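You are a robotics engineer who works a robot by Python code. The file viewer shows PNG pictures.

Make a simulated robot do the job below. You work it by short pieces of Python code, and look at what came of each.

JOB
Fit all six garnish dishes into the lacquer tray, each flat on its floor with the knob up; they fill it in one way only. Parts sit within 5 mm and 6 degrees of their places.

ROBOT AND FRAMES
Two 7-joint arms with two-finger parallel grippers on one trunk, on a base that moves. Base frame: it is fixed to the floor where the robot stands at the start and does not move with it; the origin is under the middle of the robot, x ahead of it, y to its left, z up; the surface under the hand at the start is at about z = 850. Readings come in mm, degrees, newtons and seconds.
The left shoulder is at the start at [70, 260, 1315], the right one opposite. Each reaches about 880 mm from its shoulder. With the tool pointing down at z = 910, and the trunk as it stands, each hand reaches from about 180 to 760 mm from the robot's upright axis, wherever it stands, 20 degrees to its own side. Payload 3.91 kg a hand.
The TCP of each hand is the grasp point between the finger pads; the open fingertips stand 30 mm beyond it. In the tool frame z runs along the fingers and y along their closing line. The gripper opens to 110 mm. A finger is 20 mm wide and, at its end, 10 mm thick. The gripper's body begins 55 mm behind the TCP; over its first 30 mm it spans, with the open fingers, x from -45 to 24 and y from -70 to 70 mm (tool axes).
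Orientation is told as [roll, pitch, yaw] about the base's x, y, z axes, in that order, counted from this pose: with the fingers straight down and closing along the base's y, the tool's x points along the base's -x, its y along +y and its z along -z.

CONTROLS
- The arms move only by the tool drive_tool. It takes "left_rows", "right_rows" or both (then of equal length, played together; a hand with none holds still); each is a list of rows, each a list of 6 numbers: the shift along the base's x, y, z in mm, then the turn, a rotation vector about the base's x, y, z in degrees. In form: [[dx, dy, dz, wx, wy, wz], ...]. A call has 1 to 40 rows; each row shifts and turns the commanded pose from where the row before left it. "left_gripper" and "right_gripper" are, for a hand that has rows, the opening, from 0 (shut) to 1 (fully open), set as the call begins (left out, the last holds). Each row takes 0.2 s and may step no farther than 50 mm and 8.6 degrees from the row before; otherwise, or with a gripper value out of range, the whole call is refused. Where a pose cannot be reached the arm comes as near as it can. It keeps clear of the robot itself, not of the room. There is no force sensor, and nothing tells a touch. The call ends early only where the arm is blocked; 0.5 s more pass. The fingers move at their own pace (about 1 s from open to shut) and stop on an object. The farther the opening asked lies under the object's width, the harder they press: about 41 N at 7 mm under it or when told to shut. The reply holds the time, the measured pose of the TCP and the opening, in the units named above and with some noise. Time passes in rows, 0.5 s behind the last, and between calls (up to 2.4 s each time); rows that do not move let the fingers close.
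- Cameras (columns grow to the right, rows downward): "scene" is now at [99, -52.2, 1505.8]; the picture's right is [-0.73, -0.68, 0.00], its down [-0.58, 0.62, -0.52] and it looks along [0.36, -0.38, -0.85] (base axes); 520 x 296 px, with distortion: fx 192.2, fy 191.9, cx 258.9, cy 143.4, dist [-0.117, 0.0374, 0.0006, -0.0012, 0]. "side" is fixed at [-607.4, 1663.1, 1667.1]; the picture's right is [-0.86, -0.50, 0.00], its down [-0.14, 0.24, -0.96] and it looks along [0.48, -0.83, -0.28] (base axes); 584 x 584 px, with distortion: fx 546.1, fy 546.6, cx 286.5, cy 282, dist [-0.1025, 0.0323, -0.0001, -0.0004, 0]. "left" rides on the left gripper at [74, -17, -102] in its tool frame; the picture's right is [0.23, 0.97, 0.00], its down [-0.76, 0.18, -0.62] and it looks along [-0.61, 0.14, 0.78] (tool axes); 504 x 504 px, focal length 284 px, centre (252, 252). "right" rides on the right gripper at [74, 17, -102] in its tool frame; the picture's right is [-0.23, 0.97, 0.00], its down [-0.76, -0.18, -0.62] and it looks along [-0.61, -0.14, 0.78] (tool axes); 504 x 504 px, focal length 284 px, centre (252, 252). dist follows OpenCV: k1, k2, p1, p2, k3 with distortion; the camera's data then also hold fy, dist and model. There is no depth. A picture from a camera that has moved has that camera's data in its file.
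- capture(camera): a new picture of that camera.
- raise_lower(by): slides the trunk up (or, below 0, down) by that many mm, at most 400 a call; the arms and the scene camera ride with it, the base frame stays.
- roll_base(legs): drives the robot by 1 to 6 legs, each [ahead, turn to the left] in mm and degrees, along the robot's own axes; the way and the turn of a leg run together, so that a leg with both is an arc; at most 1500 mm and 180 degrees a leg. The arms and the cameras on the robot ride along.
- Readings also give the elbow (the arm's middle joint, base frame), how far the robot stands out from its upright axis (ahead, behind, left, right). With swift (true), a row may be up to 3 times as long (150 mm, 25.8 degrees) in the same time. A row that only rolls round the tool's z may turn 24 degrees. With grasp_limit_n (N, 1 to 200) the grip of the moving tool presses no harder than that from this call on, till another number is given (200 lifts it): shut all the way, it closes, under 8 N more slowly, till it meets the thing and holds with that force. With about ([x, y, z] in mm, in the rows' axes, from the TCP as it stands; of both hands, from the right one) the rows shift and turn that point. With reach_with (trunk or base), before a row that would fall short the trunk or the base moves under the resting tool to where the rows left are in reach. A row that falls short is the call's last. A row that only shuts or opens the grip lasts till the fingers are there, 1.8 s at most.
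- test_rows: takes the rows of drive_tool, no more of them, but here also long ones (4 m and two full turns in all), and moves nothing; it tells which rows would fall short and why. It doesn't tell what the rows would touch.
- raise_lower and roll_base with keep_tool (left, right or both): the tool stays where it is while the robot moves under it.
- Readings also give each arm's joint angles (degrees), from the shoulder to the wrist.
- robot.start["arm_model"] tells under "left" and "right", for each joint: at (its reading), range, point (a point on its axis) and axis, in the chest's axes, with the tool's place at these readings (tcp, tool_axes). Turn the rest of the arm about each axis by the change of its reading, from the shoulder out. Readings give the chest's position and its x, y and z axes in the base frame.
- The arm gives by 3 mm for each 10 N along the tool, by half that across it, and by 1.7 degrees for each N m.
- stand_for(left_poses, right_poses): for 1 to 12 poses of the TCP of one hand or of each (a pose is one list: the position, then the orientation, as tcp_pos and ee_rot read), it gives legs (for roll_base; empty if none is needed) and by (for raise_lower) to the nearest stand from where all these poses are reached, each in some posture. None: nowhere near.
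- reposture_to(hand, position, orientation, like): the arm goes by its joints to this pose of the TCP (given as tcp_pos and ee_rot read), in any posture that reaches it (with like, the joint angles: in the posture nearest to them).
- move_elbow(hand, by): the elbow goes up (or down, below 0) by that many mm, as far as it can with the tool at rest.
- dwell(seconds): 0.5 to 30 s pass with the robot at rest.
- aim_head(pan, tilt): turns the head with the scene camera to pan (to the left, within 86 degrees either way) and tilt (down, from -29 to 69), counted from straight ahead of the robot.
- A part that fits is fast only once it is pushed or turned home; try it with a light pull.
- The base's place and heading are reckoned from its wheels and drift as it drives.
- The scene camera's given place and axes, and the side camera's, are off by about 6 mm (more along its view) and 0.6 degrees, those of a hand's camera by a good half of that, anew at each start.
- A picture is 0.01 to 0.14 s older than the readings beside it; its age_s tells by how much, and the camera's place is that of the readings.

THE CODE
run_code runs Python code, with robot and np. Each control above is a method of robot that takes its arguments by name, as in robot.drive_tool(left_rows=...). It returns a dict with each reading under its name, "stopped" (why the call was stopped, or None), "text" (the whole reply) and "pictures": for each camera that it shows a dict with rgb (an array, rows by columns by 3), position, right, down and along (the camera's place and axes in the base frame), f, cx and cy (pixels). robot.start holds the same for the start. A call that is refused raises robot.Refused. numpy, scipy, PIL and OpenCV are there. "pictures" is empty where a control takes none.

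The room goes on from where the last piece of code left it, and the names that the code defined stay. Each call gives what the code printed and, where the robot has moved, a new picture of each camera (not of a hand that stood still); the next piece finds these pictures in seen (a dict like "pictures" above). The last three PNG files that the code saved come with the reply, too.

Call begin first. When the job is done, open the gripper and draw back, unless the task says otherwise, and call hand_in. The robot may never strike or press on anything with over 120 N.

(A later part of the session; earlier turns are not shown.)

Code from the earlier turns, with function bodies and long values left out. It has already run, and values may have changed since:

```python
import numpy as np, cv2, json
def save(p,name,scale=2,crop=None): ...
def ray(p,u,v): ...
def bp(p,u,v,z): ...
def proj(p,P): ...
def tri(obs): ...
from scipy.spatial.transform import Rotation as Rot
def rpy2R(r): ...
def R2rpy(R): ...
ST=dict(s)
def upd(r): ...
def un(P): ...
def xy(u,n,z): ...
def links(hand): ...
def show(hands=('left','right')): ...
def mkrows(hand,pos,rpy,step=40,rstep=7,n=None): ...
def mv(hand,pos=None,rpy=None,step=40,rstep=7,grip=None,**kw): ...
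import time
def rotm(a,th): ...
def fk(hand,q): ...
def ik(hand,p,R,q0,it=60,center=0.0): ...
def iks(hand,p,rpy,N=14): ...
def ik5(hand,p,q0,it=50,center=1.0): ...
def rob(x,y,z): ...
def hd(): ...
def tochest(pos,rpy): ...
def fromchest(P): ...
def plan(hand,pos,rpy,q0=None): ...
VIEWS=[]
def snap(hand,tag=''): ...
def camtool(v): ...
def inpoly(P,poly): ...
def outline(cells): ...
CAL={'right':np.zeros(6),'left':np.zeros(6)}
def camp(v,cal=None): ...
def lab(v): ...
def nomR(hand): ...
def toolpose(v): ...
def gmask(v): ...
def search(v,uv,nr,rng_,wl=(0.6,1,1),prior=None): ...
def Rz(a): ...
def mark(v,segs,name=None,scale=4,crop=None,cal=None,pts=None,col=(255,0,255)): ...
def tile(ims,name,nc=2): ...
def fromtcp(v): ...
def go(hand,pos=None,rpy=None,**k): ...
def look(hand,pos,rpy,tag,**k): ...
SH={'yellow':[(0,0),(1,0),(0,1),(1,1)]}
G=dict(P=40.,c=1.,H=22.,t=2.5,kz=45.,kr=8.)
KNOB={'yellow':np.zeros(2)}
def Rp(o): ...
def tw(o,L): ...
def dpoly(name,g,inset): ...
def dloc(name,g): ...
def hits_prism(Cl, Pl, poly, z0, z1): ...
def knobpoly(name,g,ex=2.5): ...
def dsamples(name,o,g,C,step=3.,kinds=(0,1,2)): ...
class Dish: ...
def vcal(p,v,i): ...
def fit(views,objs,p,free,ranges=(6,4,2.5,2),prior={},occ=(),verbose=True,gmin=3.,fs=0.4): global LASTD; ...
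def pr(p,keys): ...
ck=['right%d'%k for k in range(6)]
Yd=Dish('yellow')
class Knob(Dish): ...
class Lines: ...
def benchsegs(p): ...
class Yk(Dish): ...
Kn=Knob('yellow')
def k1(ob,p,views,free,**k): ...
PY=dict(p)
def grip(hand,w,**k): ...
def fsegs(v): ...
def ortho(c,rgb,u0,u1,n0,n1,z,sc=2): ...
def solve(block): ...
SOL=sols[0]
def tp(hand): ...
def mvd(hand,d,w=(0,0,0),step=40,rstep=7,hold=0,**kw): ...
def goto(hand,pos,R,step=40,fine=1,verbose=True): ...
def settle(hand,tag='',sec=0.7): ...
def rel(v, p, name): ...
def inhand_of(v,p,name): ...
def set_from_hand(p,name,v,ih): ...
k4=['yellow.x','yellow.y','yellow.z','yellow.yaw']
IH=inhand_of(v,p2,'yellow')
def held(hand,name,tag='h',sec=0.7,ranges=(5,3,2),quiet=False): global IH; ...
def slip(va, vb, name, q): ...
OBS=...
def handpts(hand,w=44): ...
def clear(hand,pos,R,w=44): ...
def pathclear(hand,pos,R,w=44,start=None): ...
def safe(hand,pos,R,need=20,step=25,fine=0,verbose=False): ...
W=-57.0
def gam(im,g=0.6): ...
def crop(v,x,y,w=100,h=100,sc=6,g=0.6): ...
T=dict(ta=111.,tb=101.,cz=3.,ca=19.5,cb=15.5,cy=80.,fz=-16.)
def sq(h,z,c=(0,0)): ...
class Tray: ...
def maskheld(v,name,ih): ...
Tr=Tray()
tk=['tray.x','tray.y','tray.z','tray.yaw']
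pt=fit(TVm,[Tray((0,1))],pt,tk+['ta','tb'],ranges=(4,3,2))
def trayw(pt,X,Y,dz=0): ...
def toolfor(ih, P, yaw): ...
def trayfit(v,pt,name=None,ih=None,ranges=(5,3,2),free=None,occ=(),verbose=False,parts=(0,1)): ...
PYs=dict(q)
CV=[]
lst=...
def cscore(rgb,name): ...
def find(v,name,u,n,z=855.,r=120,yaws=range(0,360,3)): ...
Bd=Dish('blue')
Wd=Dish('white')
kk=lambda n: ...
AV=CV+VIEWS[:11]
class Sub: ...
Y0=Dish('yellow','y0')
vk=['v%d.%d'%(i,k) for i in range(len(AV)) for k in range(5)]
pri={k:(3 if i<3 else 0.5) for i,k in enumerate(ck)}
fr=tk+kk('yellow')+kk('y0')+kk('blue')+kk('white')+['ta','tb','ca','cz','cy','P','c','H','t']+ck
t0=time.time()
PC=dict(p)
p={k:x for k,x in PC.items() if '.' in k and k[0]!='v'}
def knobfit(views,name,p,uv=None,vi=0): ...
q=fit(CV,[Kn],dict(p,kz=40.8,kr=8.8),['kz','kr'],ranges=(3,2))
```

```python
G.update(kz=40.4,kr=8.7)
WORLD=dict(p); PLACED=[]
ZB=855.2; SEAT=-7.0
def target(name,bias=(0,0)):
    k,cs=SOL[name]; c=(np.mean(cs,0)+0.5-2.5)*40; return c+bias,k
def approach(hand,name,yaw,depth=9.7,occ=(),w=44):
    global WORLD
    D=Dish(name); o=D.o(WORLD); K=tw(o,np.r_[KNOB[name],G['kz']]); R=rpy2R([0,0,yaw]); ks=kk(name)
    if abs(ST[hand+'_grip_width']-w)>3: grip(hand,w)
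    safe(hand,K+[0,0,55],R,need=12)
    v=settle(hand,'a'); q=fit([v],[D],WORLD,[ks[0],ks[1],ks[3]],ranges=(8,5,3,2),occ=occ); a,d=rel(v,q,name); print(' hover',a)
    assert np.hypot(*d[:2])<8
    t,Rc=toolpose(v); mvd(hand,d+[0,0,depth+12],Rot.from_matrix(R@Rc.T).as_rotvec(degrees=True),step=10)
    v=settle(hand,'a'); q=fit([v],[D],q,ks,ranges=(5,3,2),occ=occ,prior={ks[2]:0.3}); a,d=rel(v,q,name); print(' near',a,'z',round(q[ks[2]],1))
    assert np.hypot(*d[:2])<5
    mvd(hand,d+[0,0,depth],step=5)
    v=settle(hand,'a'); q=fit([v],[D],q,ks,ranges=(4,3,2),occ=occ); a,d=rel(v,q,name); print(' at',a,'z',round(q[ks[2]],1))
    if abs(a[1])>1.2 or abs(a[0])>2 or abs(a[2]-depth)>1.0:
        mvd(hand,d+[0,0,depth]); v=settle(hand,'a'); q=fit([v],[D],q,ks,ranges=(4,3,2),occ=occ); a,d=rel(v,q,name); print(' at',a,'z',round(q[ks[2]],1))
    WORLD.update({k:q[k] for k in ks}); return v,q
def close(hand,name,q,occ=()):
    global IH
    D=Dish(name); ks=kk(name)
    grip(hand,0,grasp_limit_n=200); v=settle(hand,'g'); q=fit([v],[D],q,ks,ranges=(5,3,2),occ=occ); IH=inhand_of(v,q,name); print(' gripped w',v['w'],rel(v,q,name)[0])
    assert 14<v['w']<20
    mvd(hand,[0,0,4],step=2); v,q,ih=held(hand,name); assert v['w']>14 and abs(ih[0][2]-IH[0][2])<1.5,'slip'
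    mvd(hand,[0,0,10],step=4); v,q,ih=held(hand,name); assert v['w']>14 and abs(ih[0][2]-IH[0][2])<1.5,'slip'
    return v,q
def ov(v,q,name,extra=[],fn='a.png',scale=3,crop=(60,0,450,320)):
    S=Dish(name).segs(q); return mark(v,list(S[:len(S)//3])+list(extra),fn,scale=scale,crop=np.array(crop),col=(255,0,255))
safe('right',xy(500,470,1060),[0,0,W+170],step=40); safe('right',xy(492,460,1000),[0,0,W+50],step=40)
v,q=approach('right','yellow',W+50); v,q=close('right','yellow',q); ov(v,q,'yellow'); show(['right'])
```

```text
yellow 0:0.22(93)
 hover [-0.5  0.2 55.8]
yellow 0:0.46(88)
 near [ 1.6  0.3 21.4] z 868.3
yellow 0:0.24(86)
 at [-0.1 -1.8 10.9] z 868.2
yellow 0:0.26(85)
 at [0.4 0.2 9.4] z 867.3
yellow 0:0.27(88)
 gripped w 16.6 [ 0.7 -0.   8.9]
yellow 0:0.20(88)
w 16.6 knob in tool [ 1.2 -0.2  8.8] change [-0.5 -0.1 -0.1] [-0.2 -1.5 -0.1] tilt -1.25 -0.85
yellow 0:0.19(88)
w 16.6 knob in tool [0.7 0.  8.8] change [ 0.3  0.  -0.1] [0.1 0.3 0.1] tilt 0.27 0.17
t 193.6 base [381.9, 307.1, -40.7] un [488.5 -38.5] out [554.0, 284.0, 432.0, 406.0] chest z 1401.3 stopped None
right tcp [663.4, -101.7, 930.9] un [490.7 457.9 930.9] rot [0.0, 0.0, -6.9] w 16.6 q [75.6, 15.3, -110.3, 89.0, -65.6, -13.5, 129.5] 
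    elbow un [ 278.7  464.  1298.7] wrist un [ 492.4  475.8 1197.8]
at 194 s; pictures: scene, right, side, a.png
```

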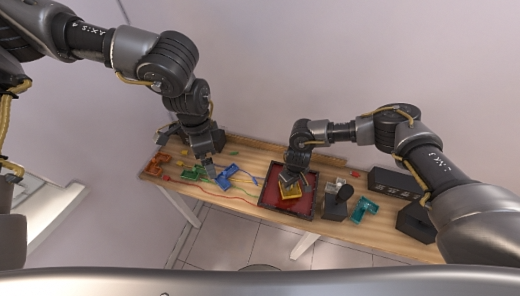

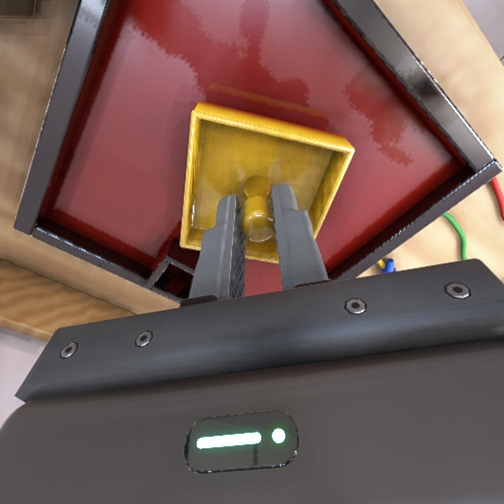

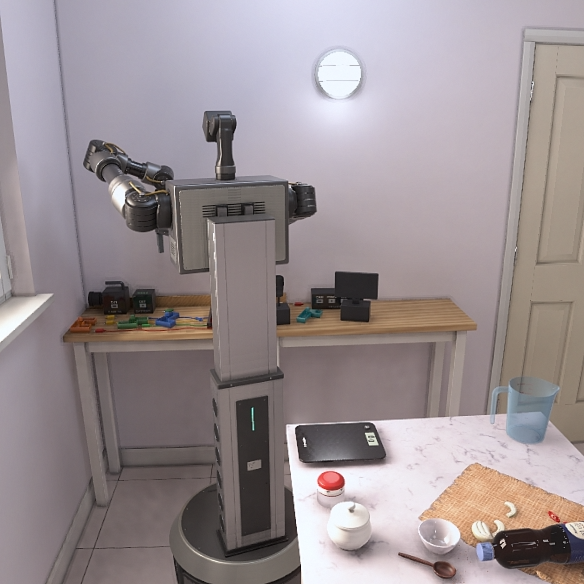

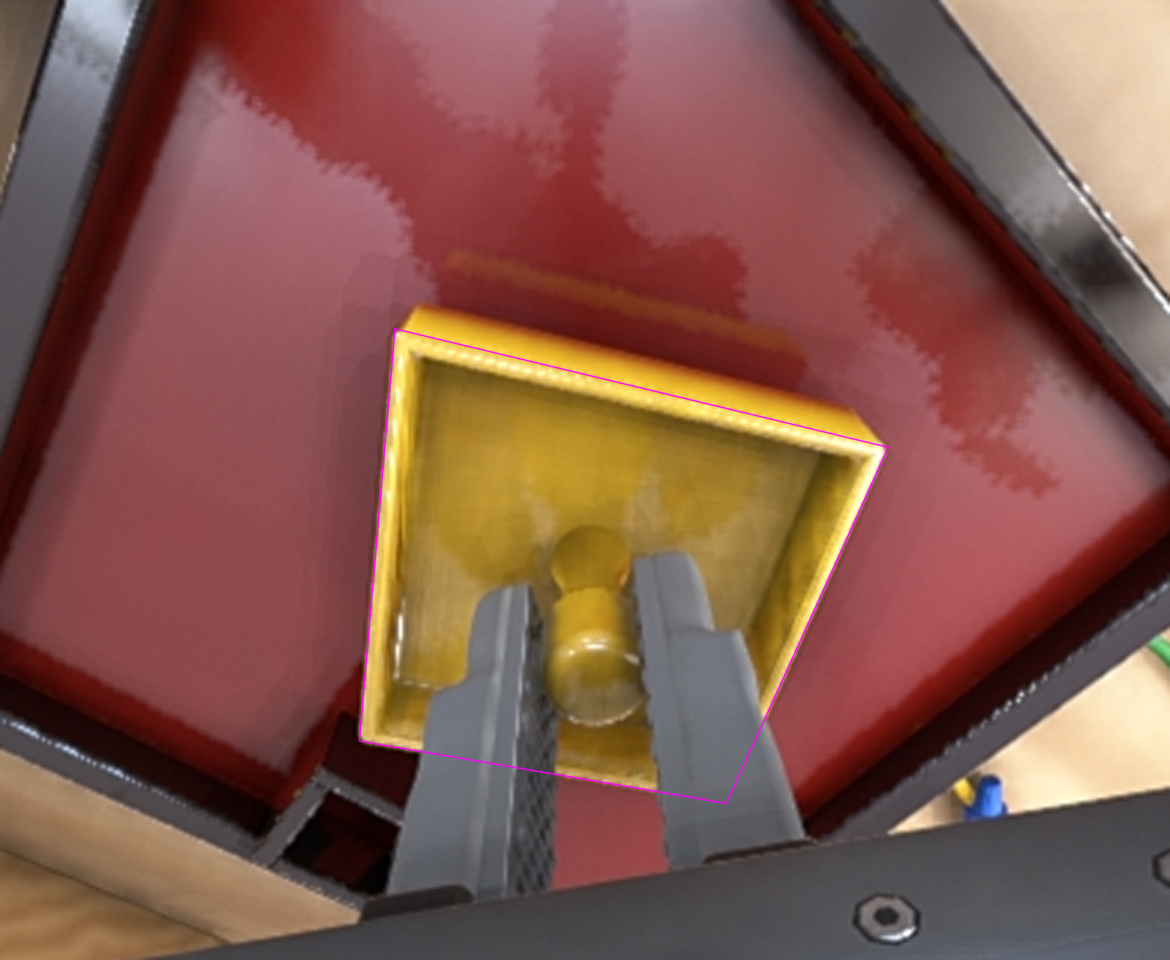

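```python
INTRAY={}
def placed_params(pt):
    q={}
    for n,(X,Y,a) in INTRAY.items():
        P=trayw(pt,X,Y,SEAT); q.update({n+'.x':P[0],n+'.y':P[1],n+'.z':P[2],n+'.yaw':pt['tray.yaw']+a})
    return q
def intray(q,name):
    o=Dish(name).o(q); L=(np.array([o['x'],o['y'],o['z']])-trayw(q,0,0))@Rp(Tr.o(q)); return L,(o['yaw']-q['tray.yaw']+180)%360-180
def wrap(a,m=360): return (a+m/2)%m-m/2
TRAYERR=np.zeros(3)
def measure(hand,name,tg,verbose=True,ranges=(5,3,2)):
    global WORLD
    v=settle(hand,'p'); assert v['w']>14,'lost'
    q=dict(WORLD); q.update(placed_params(q)); q=set_from_hand(q,name,v,IH); ks=kk(name)
    q=fit([v],[Dish(name)],q,ks,ranges=(4,2),prior={ks[2]:0.2},verbose=False,occ=[Dish(n) for n in INTRAY]+[Tr]); e1=np.median(np.abs(LASTD[1][0])); ih=inhand_of(v,q,name)
    q=trayfit(v,q,name,ih,ranges=ranges,occ=[Dish(n) for n in INTRAY],parts=(0,1,3)); e2=np.median(np.abs(LASTD[1][0])); n2=len(LASTD[1][0])
    L,a=intray(q,name); m=90 if name=='yellow' else 360; e=np.array([L[0]-tg[0][0],L[1]-tg[0][1],L[2]-SEAT]); ea=wrap(a-tg[1],m)
    if verbose: print(' err XY',np.round(e[:2],1),'height',round(e[2],1),'yaw',round(ea,2),'| fit',round(e1,2),round(e2,2),n2,'inhand',np.round(ih[0]-IH[0],1),'tray',np.round([q[k]-WORLD[k] for k in tk],1))
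    return v,q,e,ea
def correct(hand,name,v,q,e,ea,h,gain=1.0,step=5):
    d=Rp(Tr.o(q))@np.array([-e[0]*gain,-e[1]*gain,h-e[2]]); t,R=toolpose(v); o=Dish(name).o(q); r_=np.array([o['x'],o['y'],o['z']])-t
    d=d-(Rz(-ea*gain)@r_-r_)
    w=np.cross(Rp(o)[:,2],[0,0,1]); w=np.degrees(w)*(np.degrees(np.linalg.norm(w))>0.5)*(e[2]>20)
    mvd(hand,d,np.array([0,0,-ea*gain])+w,step=step)
def over(hand,name,tg,h=62,near=None):
    # tool pose for the held dish h mm above its seat
    P=trayw(WORLD,tg[0][0],tg[0][1],SEAT+h); yaw=WORLD['tray.yaw']+tg[1]
    if name=='yellow': yaw=min((yaw+90*k for k in range(4)),key=lambda y:abs(wrap(R2rpy(toolfor(IH,P,y)[1])[2]-near)))
    return toolfor(IH,P,yaw)
def align(hand,name,tg,h,tol=0.6,n=4):
    for i in range(n):
        v,q,e,ea=measure(hand,name,tg)
        if np.abs(e[:2]).max()<tol and abs(ea)<0.35 and abs(e[2]-h)<2.5: break
        assert np.abs(e[:2]).max()<10
        if i<n-1: correct(hand,name,v,q,e,ea,h)
    return v,q,e,ea
def ovt(v,q,name,fn='a.png',crop=(0,0,504,320),scale=3):
    ex=list(Tr.segs(q)[[0,1,2,3,4,5,6,7,12,13,14,15]])
    for n in INTRAY:
        if n!=name: S=Dish(n).segs(q); ex+=list(S[:len(S)//3])
    return ov(v,q,name,ex,fn,scale,crop)
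tg=target('yellow',(0.6,0.6)); print(tg)
mvd('right',[0,0,30],step=10)
t,R=over('right','yellow',tg,45,W+25); safe('right',t,R,step=15,verbose=True)
v,q,e,ea=align('right','yellow',tg,28); ovt(v,q,'yellow'); show(['right'])
```

```text
(array([60.6, 60.6]), 0)
clear (39, 'mic') plan (array([  76.2,   24.9, -102.1,   83.1,  -70.7,  -10.2,  139.1]), np.float64(0.0), 13, array([ 220.1,  463.8, 1310.2]), array([ 424.3,  544.5, 1229. ]))
goto err [-1.  -0.5  0.4] [-0.19, 0.11, 0.0]
 err XY [-1.4 -0.8] height 45.1 yaw 0.37 | fit 0.24 0.22 126 inhand [ 0.   0.1 -0. ] tray [ 0.6 -0.7 -0.4 -0.2]
 err XY [0.5 0.8] height 28.5 yaw 0.32 | fit 0.21 0.19 96 inhand [ 0.2  0.1 -0. ] tray [ 1.1  0.8  0.2 -0.3]
 err XY [-0.4 -0.6] height 28.6 yaw -0.35 | fit 0.19 0.18 98 inhand [ 0.2  0.1 -0. ] tray [ 0.7  0.4  0.9 -0.1]
 err XY [-0.4 -0.2] height 27.8 yaw -0.33 | fit 0.19 0.2 96 inhand [ 0.2  0.1 -0. ] tray [ 1.  -0.4 -0.3 -0.1]
t 201.6 base [381.9, 307.1, -40.7] un [488.5 -38.5] out [603.0, 284.0, 432.0, 465.0] chest z 1397.1 stopped None
right tcp [653.1, -197.4, 945.0] un [428.3 531.1 945. ] rot [0.2, 0.1, -32.1] w 16.6 q [77.0, 23.9, -106.5, 82.0, -66.7, -8.6, 139.5] 
    elbow un [ 222.9  466.5 1307.2] wrist un [ 426.   543.9 1212.9]
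at 202 s; pictures: scene, right, side, a.png
```

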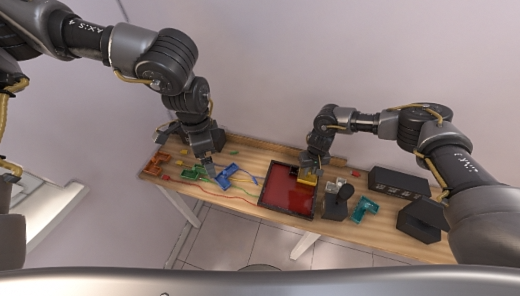

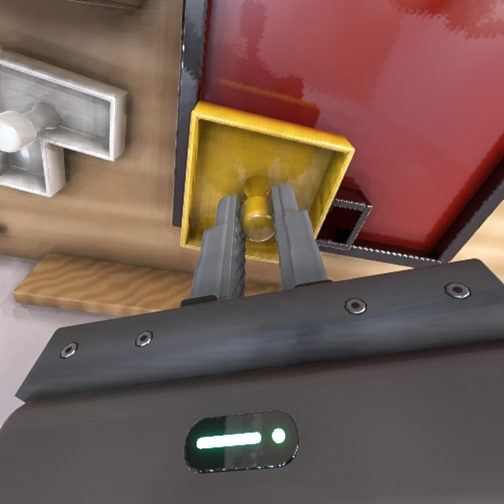

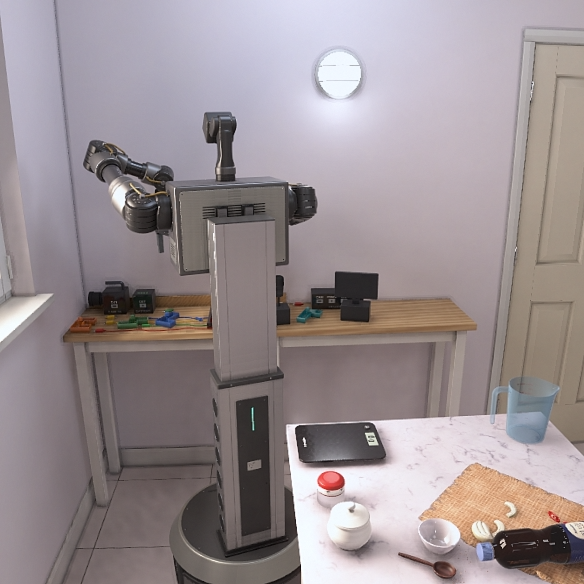

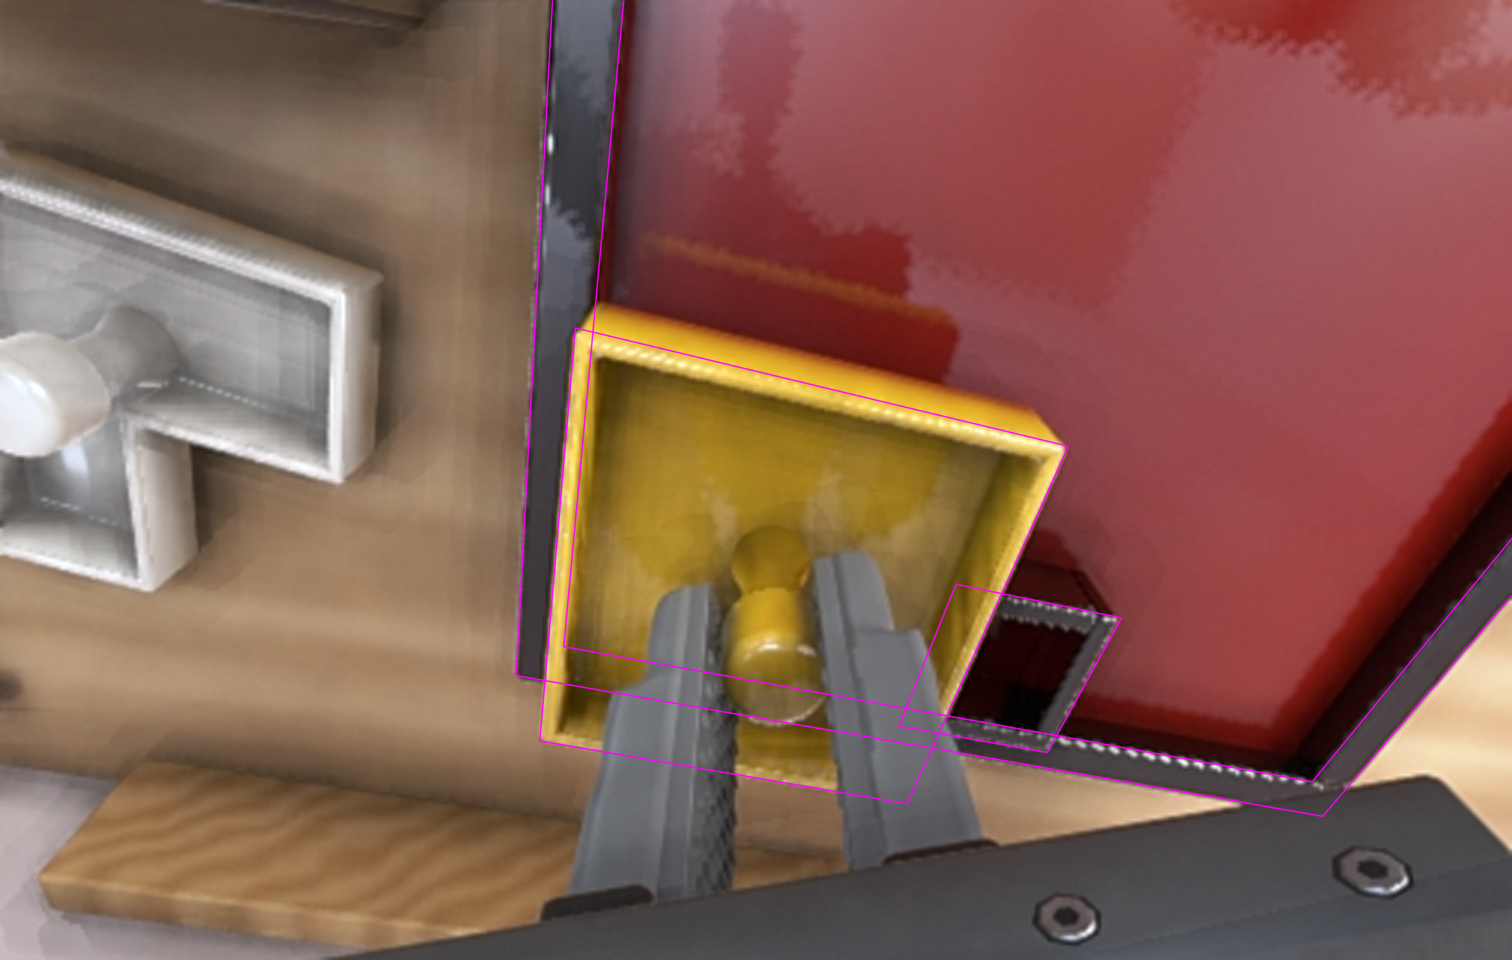

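```python
def descend(hand,name,tg,v,q,e,ea,hs=(21,14,7,2)):
    for h in hs:
        correct(hand,name,v,q,e,ea,h,gain=0.7,step=3); v,q,e,ea=measure(hand,name,tg)
        if e[2]>h+2.5: print('does not follow'); return False,(v,q,e,ea)
        if np.abs(e[:2]).max()>1.0 or abs(ea)>0.7:
            correct(hand,name,v,q,e,ea,e[2],gain=0.8); v,q,e,ea=measure(hand,name,tg)
    correct(hand,name,v,q,e,ea,-1.5,gain=0.6,step=2); v,q,e,ea=measure(hand,name,tg)
    return e[2]<1.2,(v,q,e,ea)
def release(hand,name,tg,q):
    global WORLD
    grip(hand,32); mvd(hand,[0,0,24],step=6); mvd(hand,[0,0,50],step=17); grip(hand,110)
    L,a=intray(q,name); INTRAY[name]=(L[0],L[1],a)
def survey(views,fn='a.png',free_tray=True):
    # fit the tray and each placed dish; print places in the tray
    global WORLD
    q=dict(WORLD); q.update(placed_params(q)); Ds=[Dish(n,kinds=(0,2)) for n in INTRAY]; out={}
    for v in views:
        qq=fit([v],[Tr],q,tk,ranges=(5,3,2),occ=Ds,verbose=False,prior={'tray.z':0.3}); qq.update(placed_params(qq)); nt=len(LASTD[1][0])
        for D in Ds:
            ks=kk(D.name)
            try: q2=fit([v],[D],qq,ks,ranges=(3,2,1.5),occ=[d for d in Ds if d is not D]+[Tr],verbose=False,prior={ks[2]:0.2})
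            except Exception as ex: continue
            if len(LASTD[1][0])<45: continue
            L,a=intray(q2,D.name); out.setdefault(D.name,[]).append([L[0],L[1],L[2]-SEAT,a]); qq.update({k:q2[k] for k in ks})
    for n,r_ in out.items():
        r_=np.array(r_); c,k=target(n); r_[:,3]=k+wrap(r_[:,3]-k,90); m=np.median(r_,0); INTRAY[n]=(m[0],m[1],m[3]); print(n,'off place',np.round(r_-[c[0],c[1],0,k],1).tolist())
    ex=list(Tr.segs(qq)[[0,1,2,3,4,5,6,7,12,13,14,15]])
    for D in Ds: S=D.segs(qq); ex+=list(S[:len(S)//3])
    if fn: mark(v,ex,fn,scale=3,crop=np.array([0,0,504,320]))
    return qq
ok,(v,q,e,ea)=descend('right','yellow',tg,v,q,e,ea); print(ok)
if ok:
    release('right','yellow',tg,q); safe('right',xy(450,510,1040),[0,0,W+30]); v=settle('right','s'); survey([v])
```

```text
err XY [0.6 0.4] height 20.6 yaw 0.22 | fit 0.21 0.27 80 inhand [ 0.3  0.1 -0. ] tray [ 0.9  0.5 -0.3 -0.2]
 err XY [0.7 0.2] height 14.3 yaw 0.03 | fit 0.21 0.21 72 inhand [ 0.3  0.1 -0. ] tray [-0.6  0.6  0.1 -0.1]
 err XY [0.9 0.7] height 7.3 yaw 0.18 | fit 0.18 0.24 63 inhand [ 0.2  0.  -0. ] tray [ 0.2 -0.4  1.3 -0.2]
 err XY [ 0.1 -0.6] height 1.4 yaw -0.52 | fit 0.2 0.21 59 inhand [ 0.1 -0.  -0. ] tray [-0.7  0.4 -0.4 -0. ]
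 err XY [-0.7 -0.3] height -0.2 yaw 0.06 | fit 0.3 0.16 59 inhand [ 0.  -0.1 -0. ] tray [ 0.3  0.5  0.2 -0.1]
True
yellow off place [[-0.1, 0.1, 0.1, 0.3]]
at 216 s; pictures: scene, right, side, a.png
```

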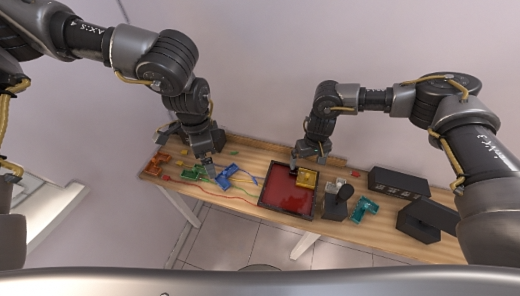

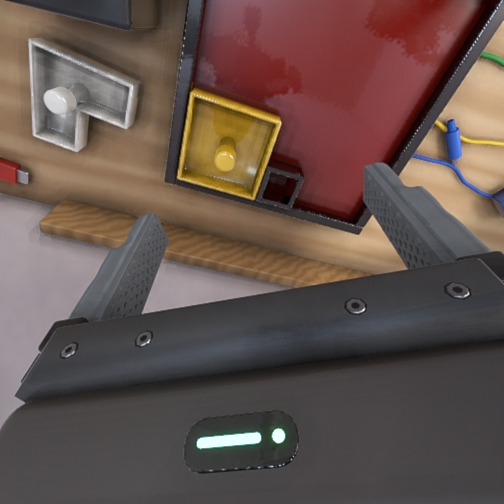

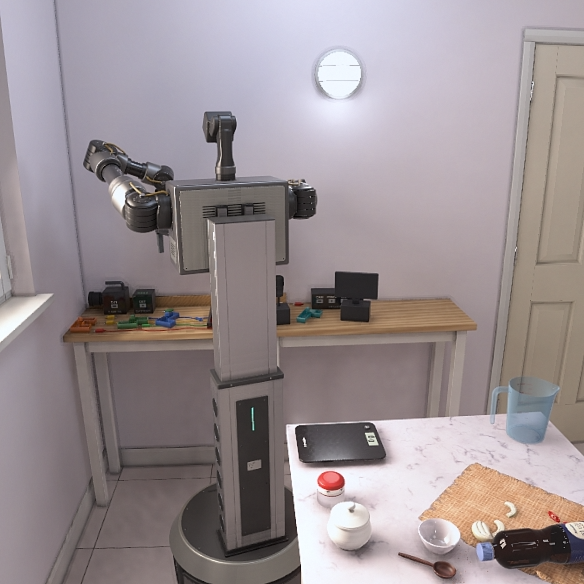

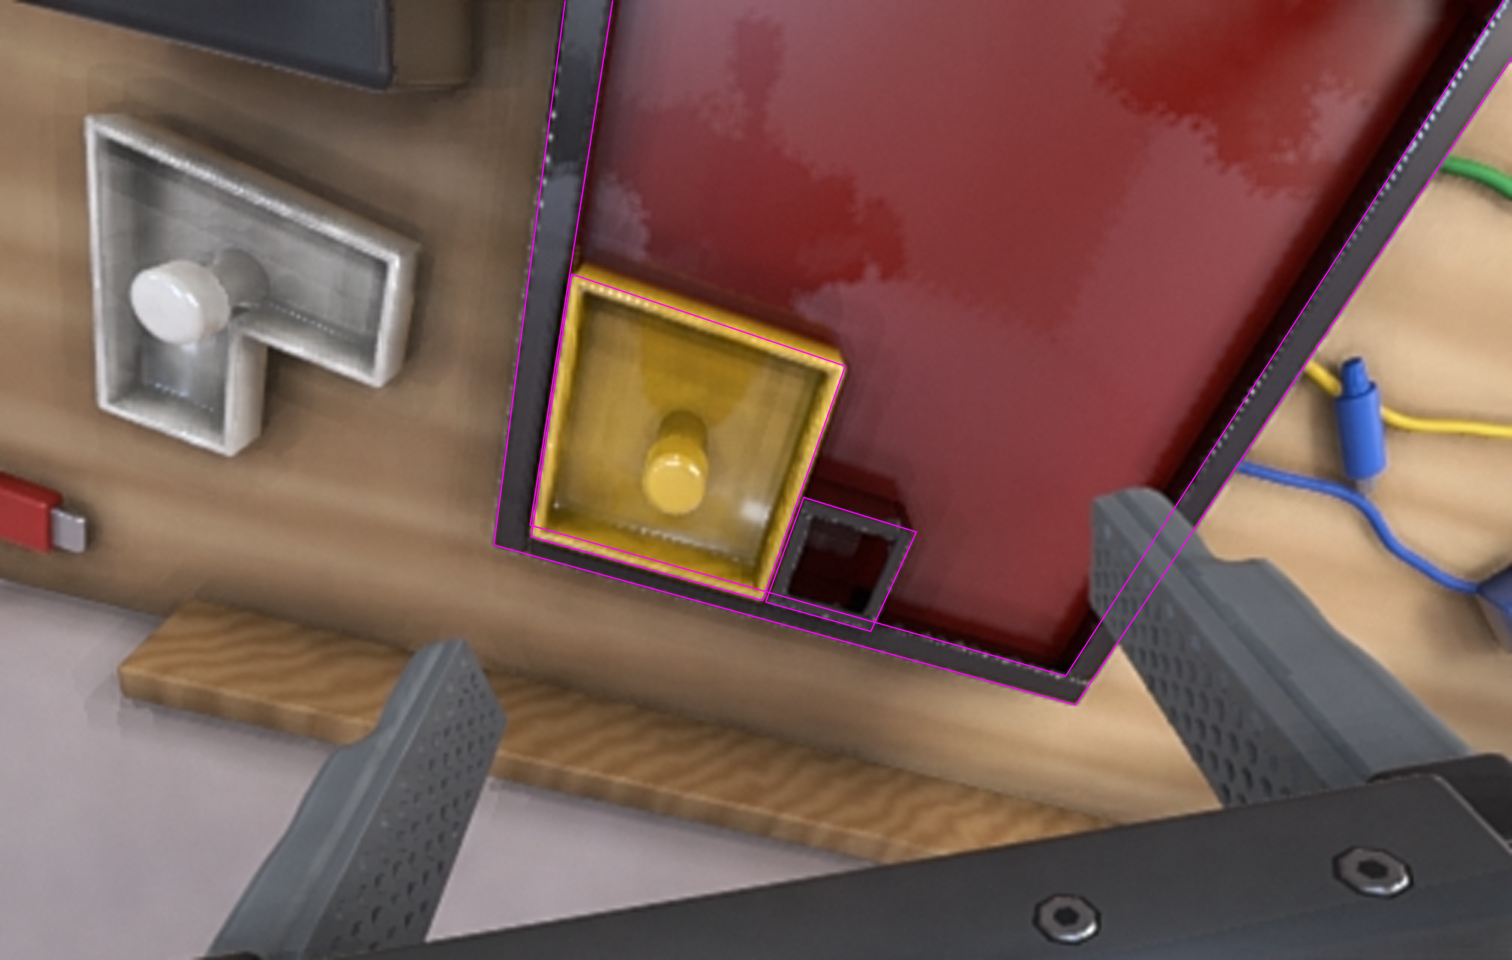

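```python
MV=[]
for (u,n,z,yaw) in [(450,480,1160,100),(330,480,1170,190),(230,470,1170,280),(230,470,1170,120)]:
    t=xy(u,n,z); print(pathclear('right',t,[0,0,W+yaw],110),plan('right',t,[0,0,W+yaw])[:4])
    safe('right',t,[0,0,W+yaw],step=40); MV.append(settle('right','m'))
tile([cv2.resize(v['rgb'][:330],None,fx=1.9,fy=1.9,interpolation=cv2.INTER_CUBIC) for v in MV],'a.png',2); show(['right'])
```

```text
(72, 'wall') (array([ 109.5,   23.2, -115.1,  111. ,  -67.7,   10.7,   92.3]), np.float64(0.0), 16, array([ 227.5,  460.6, 1506.8]))
(68, 'mic') (array([ 112.5,   41.4, -117.2,  120.5,  -71.4,    8.5,   -7.2]), np.float64(0.0), 13, array([ 108.7,  432.6, 1505.2]))
(67, 'wall') (array([ 115.8,   57.6, -119.2,  124.2,  -76.7,    7.3, -109.7]), np.float64(0.0), 7, array([  17.3,  380.4, 1486. ]))
(74, 'mic') (array([ 115.8,   57.4, -119.1,  124.1,  -76.7,    7.4,   50.4]), np.float64(0.0), 7, array([  17.2,  380.6, 1485.8]))
t 232.8 base [381.9, 307.1, -40.7] un [488.5 -38.5] out [501.0, 284.0, 432.0, 640.0] chest z 1400.8 stopped None
right tcp [454.2, -260.1, 1171.2] un [ 228.6  470.8 1171.2] rot [-0.2, -0.1, 63.5] w 109.5 q [119.5, 56.5, -124.5, 123.8, -73.4, 8.0, 49.5] 
    elbow un [  18.2  375.6 1498. ] wrist un [ 230.   461.1 1438.3]
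at 233 s; pictures: scene, right, side, a.png
```

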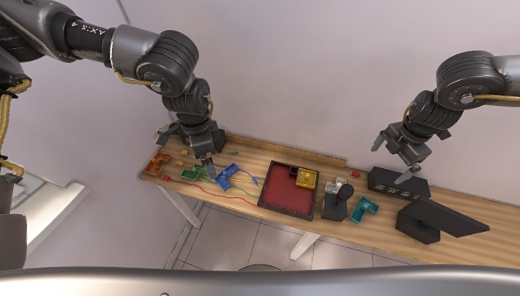

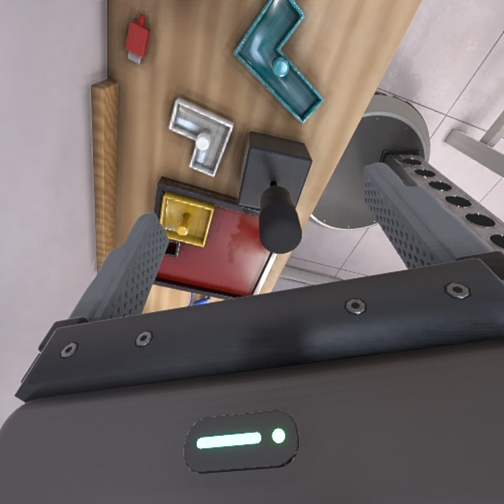

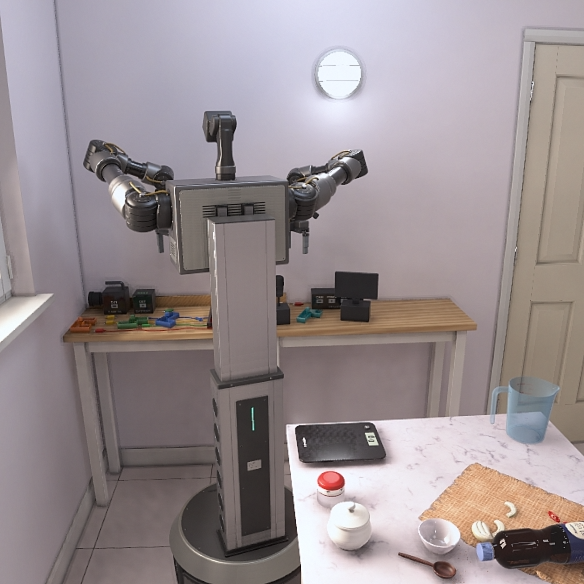

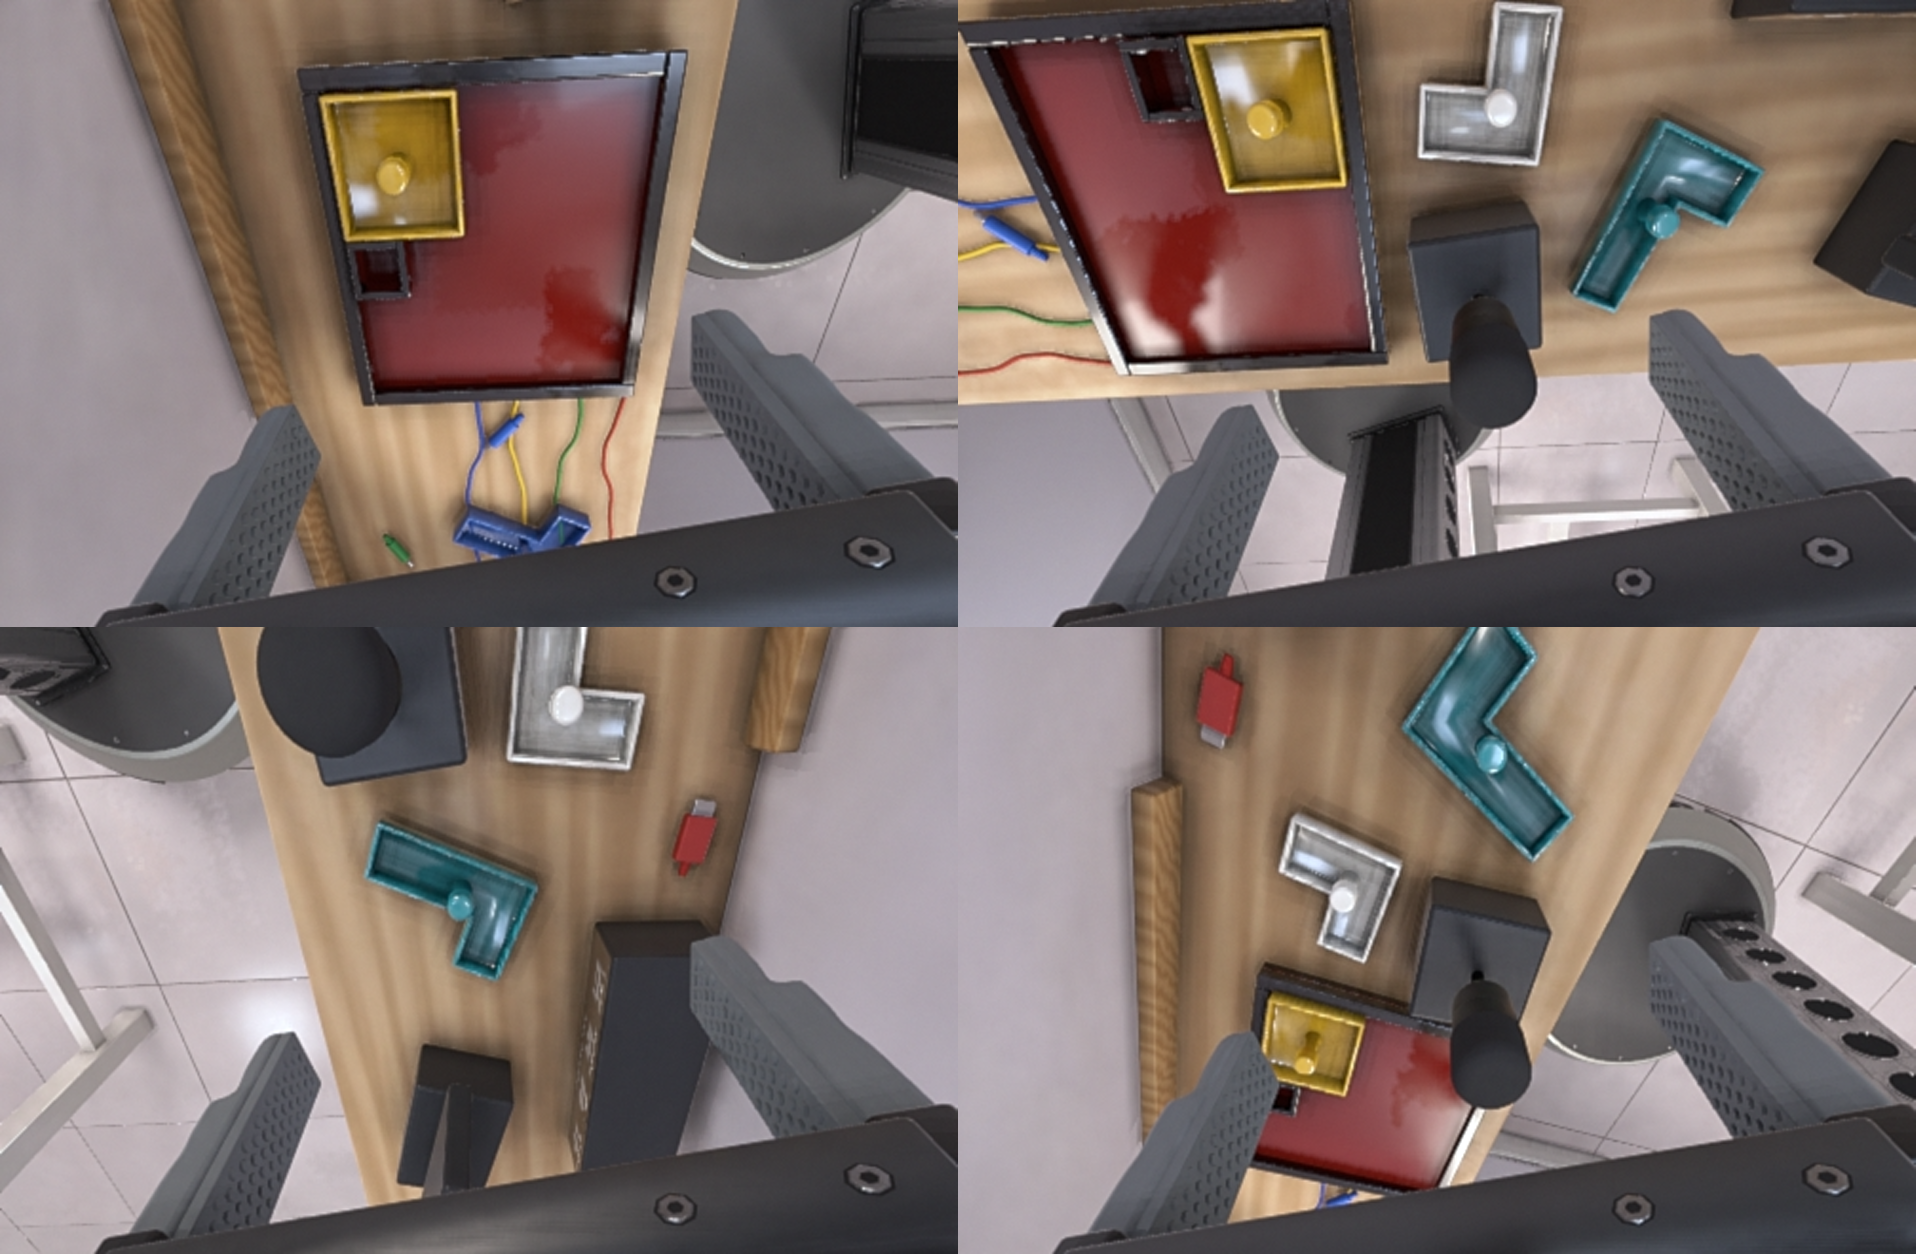

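```python
def px(i,x,y): return (camp(MV[i]),(x-958*(i%2))/1.9-0.5,(y-627*(i//2))/1.9-0.5)
X,e_=tri([px(1,1493,390),px(2,329,684),px(3,1491,1073)]); print('mic top',un(X),e_); MIC=un(X)
c,u_,v_=px(1,1449,385);c,u2,v2=px(1,1537,380); print('mic dia',np.linalg.norm(bp(c,u_,v_,X[2])-bp(c,u2,v2,X[2])))
X,e_=tri([px(1,1537,224),px(2,466,763),px(3,1432,903)]); print('base corner',un(X),e_)
print([un(bp(*px(1,a,b),X[2])) for a,b in [(1410,247),(1541,346),(1426,361)]])
print('back edge',[un(bp(*px(i,a,b),849.5)) for i,a,b in [(2,762,757),(2,722,925),(3,1161,640),(3,1163,775)]])
print('board',un(tri([px(2,800,750),px(3,1132,790)])[0]))
print('recorder',un(bp(*px(2,612,957),935)),un(bp(*px(2,597,925),849.5)))
print('monitor',un(bp(*px(2,448,1090),1050)),un(bp(*px(2,473,1090),1050)),'foot',un(bp(*px(2,424,1046),849.5)),un(bp(*px(2,512,1060),849.5)))
WORLD.update(find(MV[1],'teal',190,460)); Td=Dish('teal'); KNOB['teal']=np.array([-3.8,1.4])
WORLD=fit(MV[1:],[Td],WORLD,kk('teal'),ranges=(6,4,2)); WORLD=fit(MV[1:],[Wd],WORLD,kk('white'),ranges=(4,2)); pr(WORLD,kk('teal')+kk('white'))
knobfit(MV[1:],'teal',WORLD,px(1,1662,222)[1:]); knobfit(MV[1:],'white',WORLD)
```

```text
mic top [ 309.6  420.6 1038.7] [array([ 1.1, -2. ]), array([-3.3, -0.3]), array([-0.6,  0.8])]
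mic dia 43.76034254439965
base corner [270.7 463.7 912.4] [array([ 0.9, -1.1]), array([-0.7, -0.6]), array([0.2, 0.5])]
[array([353.1, 455.7, 912.4]), array([266.2, 379.4, 912.4]), array([350.6, 374.7, 912.4])]
back edge [array([251.1, 659.9, 849.5]), array([138.4, 655.4, 849.5]), array([184.6, 656. , 849.5]), array([257. , 657.2, 849.5])]
board [258.9 658.3 898.6]
recorder [156.3 550.5 935. ] [146.7 556.2 849.5]
monitor [ 141.2  444.7 1050. ] [ 140.1  457.6 1050. ] foot [ 46.7 403.  849.5] [ 24.5 483.3 849.5]
teal score 0.75 un [180.7 448.8 855. ] yaw 189
teal 0:0.25(144) 1:0.52(154) 2:0.18(126)
white 0:0.27(105) 1:0.97(99) 2:0.23(112)
teal.x=403.32, teal.y=-269.65, teal.z=854.93, teal.yaw=188.70, white.x=537.87, white.y=-268.97, white.z=854.05, white.yaw=206.23
teal 0:0.30(35) 1:0.56(36) 2:0.70(36)
teal knob [-2.8 -0.3] in cells [0.68, 1.74]
white 0:0.20(37) 1:0.46(36) 2:0.21(35)
white knob [ 1.7 -2.1] in cells [1.21, 0.78]
at 233 s; pictures: none, as the robot has not moved
```

```python
OBS.update(mic=('cap',(310,420,900),(310,420,1035),23),micbase=('box',(265,374,850),(355,465,914)),wall=('box',(-2000,658,0),(2000,900,3000)),rec=('box',(-90,548,850),(158,660,940)),mon=('box',(-110,380,850),(80,470,1055)))
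def options(hand,name,yaws):
    o=Dish(name).o(WORLD); K=tw(o,np.r_[KNOB[name],G['kz']])+[0,0,9.7]; c,k=target(name); dy=wrap(WORLD['tray.yaw']+k-o['yaw'])
    P=tw(dict(zip('xyz',trayw(WORLD,c[0],c[1],SEAT)),yaw=WORLD['tray.yaw']+k),np.r_[KNOB[name],G['kz']+9.7]); print(name,'pick',un(K),'place',un(P),'turn',round(dy))
    for y in yaws:
        q0=ST[hand+'_joint angles'][:6]+[0]; a=plan(hand,K,[0,0,W+y],q0); b=plan(hand,P,[0,0,W+y+dy],q0)
        print(y,clear(hand,K,[0,0,W+y]),'J7',round(a[0][6]),a[1],a[2],'|',round(y+dy),clear(hand,P,[0,0,W+y+dy]),'J7',round(b[0][6]),b[1],b[2])
options('right','white',range(0,360,15)); options('right','teal',range(0,360,15))
```

```text
white pick [291.4 523.  904.2] place [539.2 542.6 918.5] turn 96
0 (-20, 'mic') J7 145 0.0 14 | 96 (44, 'wall') J7 61 0.0 16
15 (-20, 'mic') J7 131 0.0 17 | 111 (41, 'wall') J7 46 0.0 16
30 (-1, 'mic') J7 117 0.0 18 | 126 (44, 'wall') J7 32 0.0 16
45 (14, 'mic') J7 102 0.0 19 | 141 (28, 'wall') J7 17 0.0 16
60 (8, 'mic') J7 88 0.0 20 | 156 (15, 'wall') J7 2 0.0 16
75 (11, 'mic') J7 73 0.0 20 | 171 (9, 'wall') J7 -13 0.0 16
90 (11, 'mic') J7 58 0.0 20 | 186 (6, 'wall') J7 -28 0.0 16
105 (3, 'mic') J7 43 0.0 20 | 201 (1, 'wall') J7 -43 0.0 16
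120 (1, 'mic') J7 28 0.0 20 | 216 (3, 'wall') J7 -58 0.0 16
135 (3, 'mic') J7 13 0.0 20 | 231 (13, 'wall') J7 -73 0.0 16
150 (15, 'mic') J7 -2 0.0 20 | 246 (30, 'wall') J7 -88 0.0 17
165 (22, 'mic') J7 -17 0.0 20 | 261 (42, 'wall') J7 -102 0.0 18
180 (20, 'mic') J7 -32 0.0 20 | 276 (42, 'wall') J7 -115 0.0 19
195 (13, 'mic') J7 -47 0.0 20 | 291 (34, 'wall') J7 -128 0.0 21
210 (1, 'mic') J7 -62 0.0 20 | 306 (32, 'wall') J7 -140 0.0 24
225 (-1, 'mic') J7 -77 0.0 20 | 321 (34, 'wall') J7 -151 0.0 21
240 (6, 'mic') J7 -92 0.0 21 | 336 (38, 'wall') J7 -162 0.0 10
255 (11, 'mic') J7 -106 0.0 21 | 351 (46, 'wall') J7 150 0.0 3
270 (11, 'mic') J7 -121 0.0 22 | 366 (51, 'wall') J7 141 0.0 7
285 (9, 'mic') J7 -134 0.0 24 | 381 (40, 'wall') J7 130 0.0 10
300 (14, 'mic') J7 -148 0.0 24 | 396 (35, 'wall') J7 118 0.0 13
315 (22, 'mic') J7 -161 0.0 11 | 411 (33, 'wall') J7 104 0.0 14
330 (5, 'mic') J7 -172 0.0 0 | 426 (33, 'wall') J7 91 0.0 15
345 (-21, 'mic') J7 -172 16.5 0 | 441 (38, 'wall') J7 76 0.0 16
teal pick [183.8 451.  905. ] place [543.2 401.5 918.5] turn 113
0 (33, 'mic') J7 140 0.0 19 | 113 (97, 'mic') J7 75 0.0 17
15 (30, 'mon') J7 126 0.0 20 | 128 (99, 'mic') J7 60 0.0 17
30 (31, 'mon') J7 111 0.0 21 | 143 (116, 'mic') J7 45 0.0 17
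45 (23, 'mon') J7 97 0.0 22 | 158 (129, 'micbase') J7 30 0.0 17
60 (8, 'mon') J7 82 0.0 22 | 173 (130, 'micbase') J7 15 0.0 17
75 (0, 'mon') J7 67 0.0 22 | 188 (128, 'micbase') J7 0 0.0 17
90 (0, 'mon') J7 52 0.0 22 | 203 (122, 'micbase') J7 -15 0.0 17
105 (0, 'mon') J7 37 0.0 22 | 218 (121, 'micbase') J7 -30 0.0 17
120 (0, 'mon') J7 22 0.0 22 | 233 (125, 'micbase') J7 -45 0.0 17
135 (15, 'mon') J7 7 0.0 22 | 248 (133, 'micbase') J7 -60 0.0 17
150 (26, 'mic') J7 -8 0.0 22 | 263 (145, 'mic') J7 -74 0.0 17
165 (24, 'mic') J7 -23 0.0 22 | 278 (151, 'micbase') J7 -89 0.0 17
180 (33, 'mic') J7 -38 0.0 22 | 293 (136, 'micbase') J7 -104 0.0 18
195 (25, 'mon') J7 -53 0.0 22 | 308 (125, 'micbase') J7 -119 0.0 19
210 (21, 'mon') J7 -68 0.0 22 | 323 (121, 'micbase') J7 -133 0.0 20
225 (22, 'mon') J7 -83 0.0 22 | 338 (122, 'micbase') J7 -146 0.0 23
240 (24, 'mon') J7 -98 0.0 23 | 353 (127, 'micbase') J7 172 27.6 0
255 (32, 'mic') J7 -113 0.0 23 | 368 (130, 'micbase') J7 172 1.2 0
270 (8, 'mic') J7 -127 0.0 24 | 383 (129, 'micbase') J7 162 0.0 9
285 (1, 'mic') J7 -142 0.0 26 | 398 (132, 'micbase') J7 148 0.0 12
300 (-3, 'mic') J7 -156 0.0 16 | 413 (136, 'micbase') J7 134 0.0 13
315 (-1, 'mic') J7 -170 0.0 2 | 428 (118, 'mic') J7 119 0.0 15
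330 (21, 'mon') J7 -172 7.9 0 | 443 (106, 'mic') J7 105 0.0 16
345 (24, 'mon') J7 -172 41.4 0 | 458 (105, 'mic') J7 90 0.0 16
at 233 s; pictures: none, as the robot has not moved
```

```python
def knobw(name): return tw(Dish(name).o(WORLD),np.r_[KNOB[name],G['kz']])
K=knobw('white'); grip('right',40)
safe('right',[K[0],K[1],1110],[0,0,W+168],verbose=True,step=30); show(['right'])
upd(robot.aim_head(pan=-25,tilt=40)); hp=robot.capture(camera='scene')['pictures']['scene']; t,R=tp('right')
uv=proj(hp,handpts('right',40)@R.T+t); x0,y0=np.maximum(uv.min(0)-25,0).astype(int); x1,y1=(uv.max(0)+25).astype(int)
im=cv2.resize(np.ascontiguousarray(gam(hp['rgb'],0.7)[y0:y1,x0:x1]),None,fx=6,fy=6,interpolation=cv2.INTER_CUBIC); im2=im.copy()
for a in ((uv-[x0,y0])*6): cv2.circle(im2,(int(a[0]),int(a[1])),2,(0,255,0),-1)
tile([im,im2],'a.png')
```

```text
clear (30, 'wall') plan (array([ 102.5,   45.7, -115.7,  108.8,  -71.5,    3. ,   -0.1]), np.float64(0.0), 13, array([  86.3,  434.1, 1449.3]), array([ 292.3,  519.1, 1377.3]))
goto err [ 0.9 -1.8  0.3] [-0.15, -0.23, -0.17]
t 235.7 base [381.9, 307.1, -40.7] un [488.5 -38.5] out [572.0, 284.0, 432.0, 582.0] chest z 1400.3 stopped None
right tcp [535.9, -266.7, 1111.3] un [ 292.4  522.3 1111.3] rot [0.2, -0.3, 111.4] w 39.6 q [108.6, 43.2, -125.9, 109.4, -64.3, 5.5, 1.3] 
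    elbow un [ 100.7  434.2 1475.4] wrist un [ 293.8  516.7 1378.6]
at 237 s; pictures: scene, right, side, a.png
```

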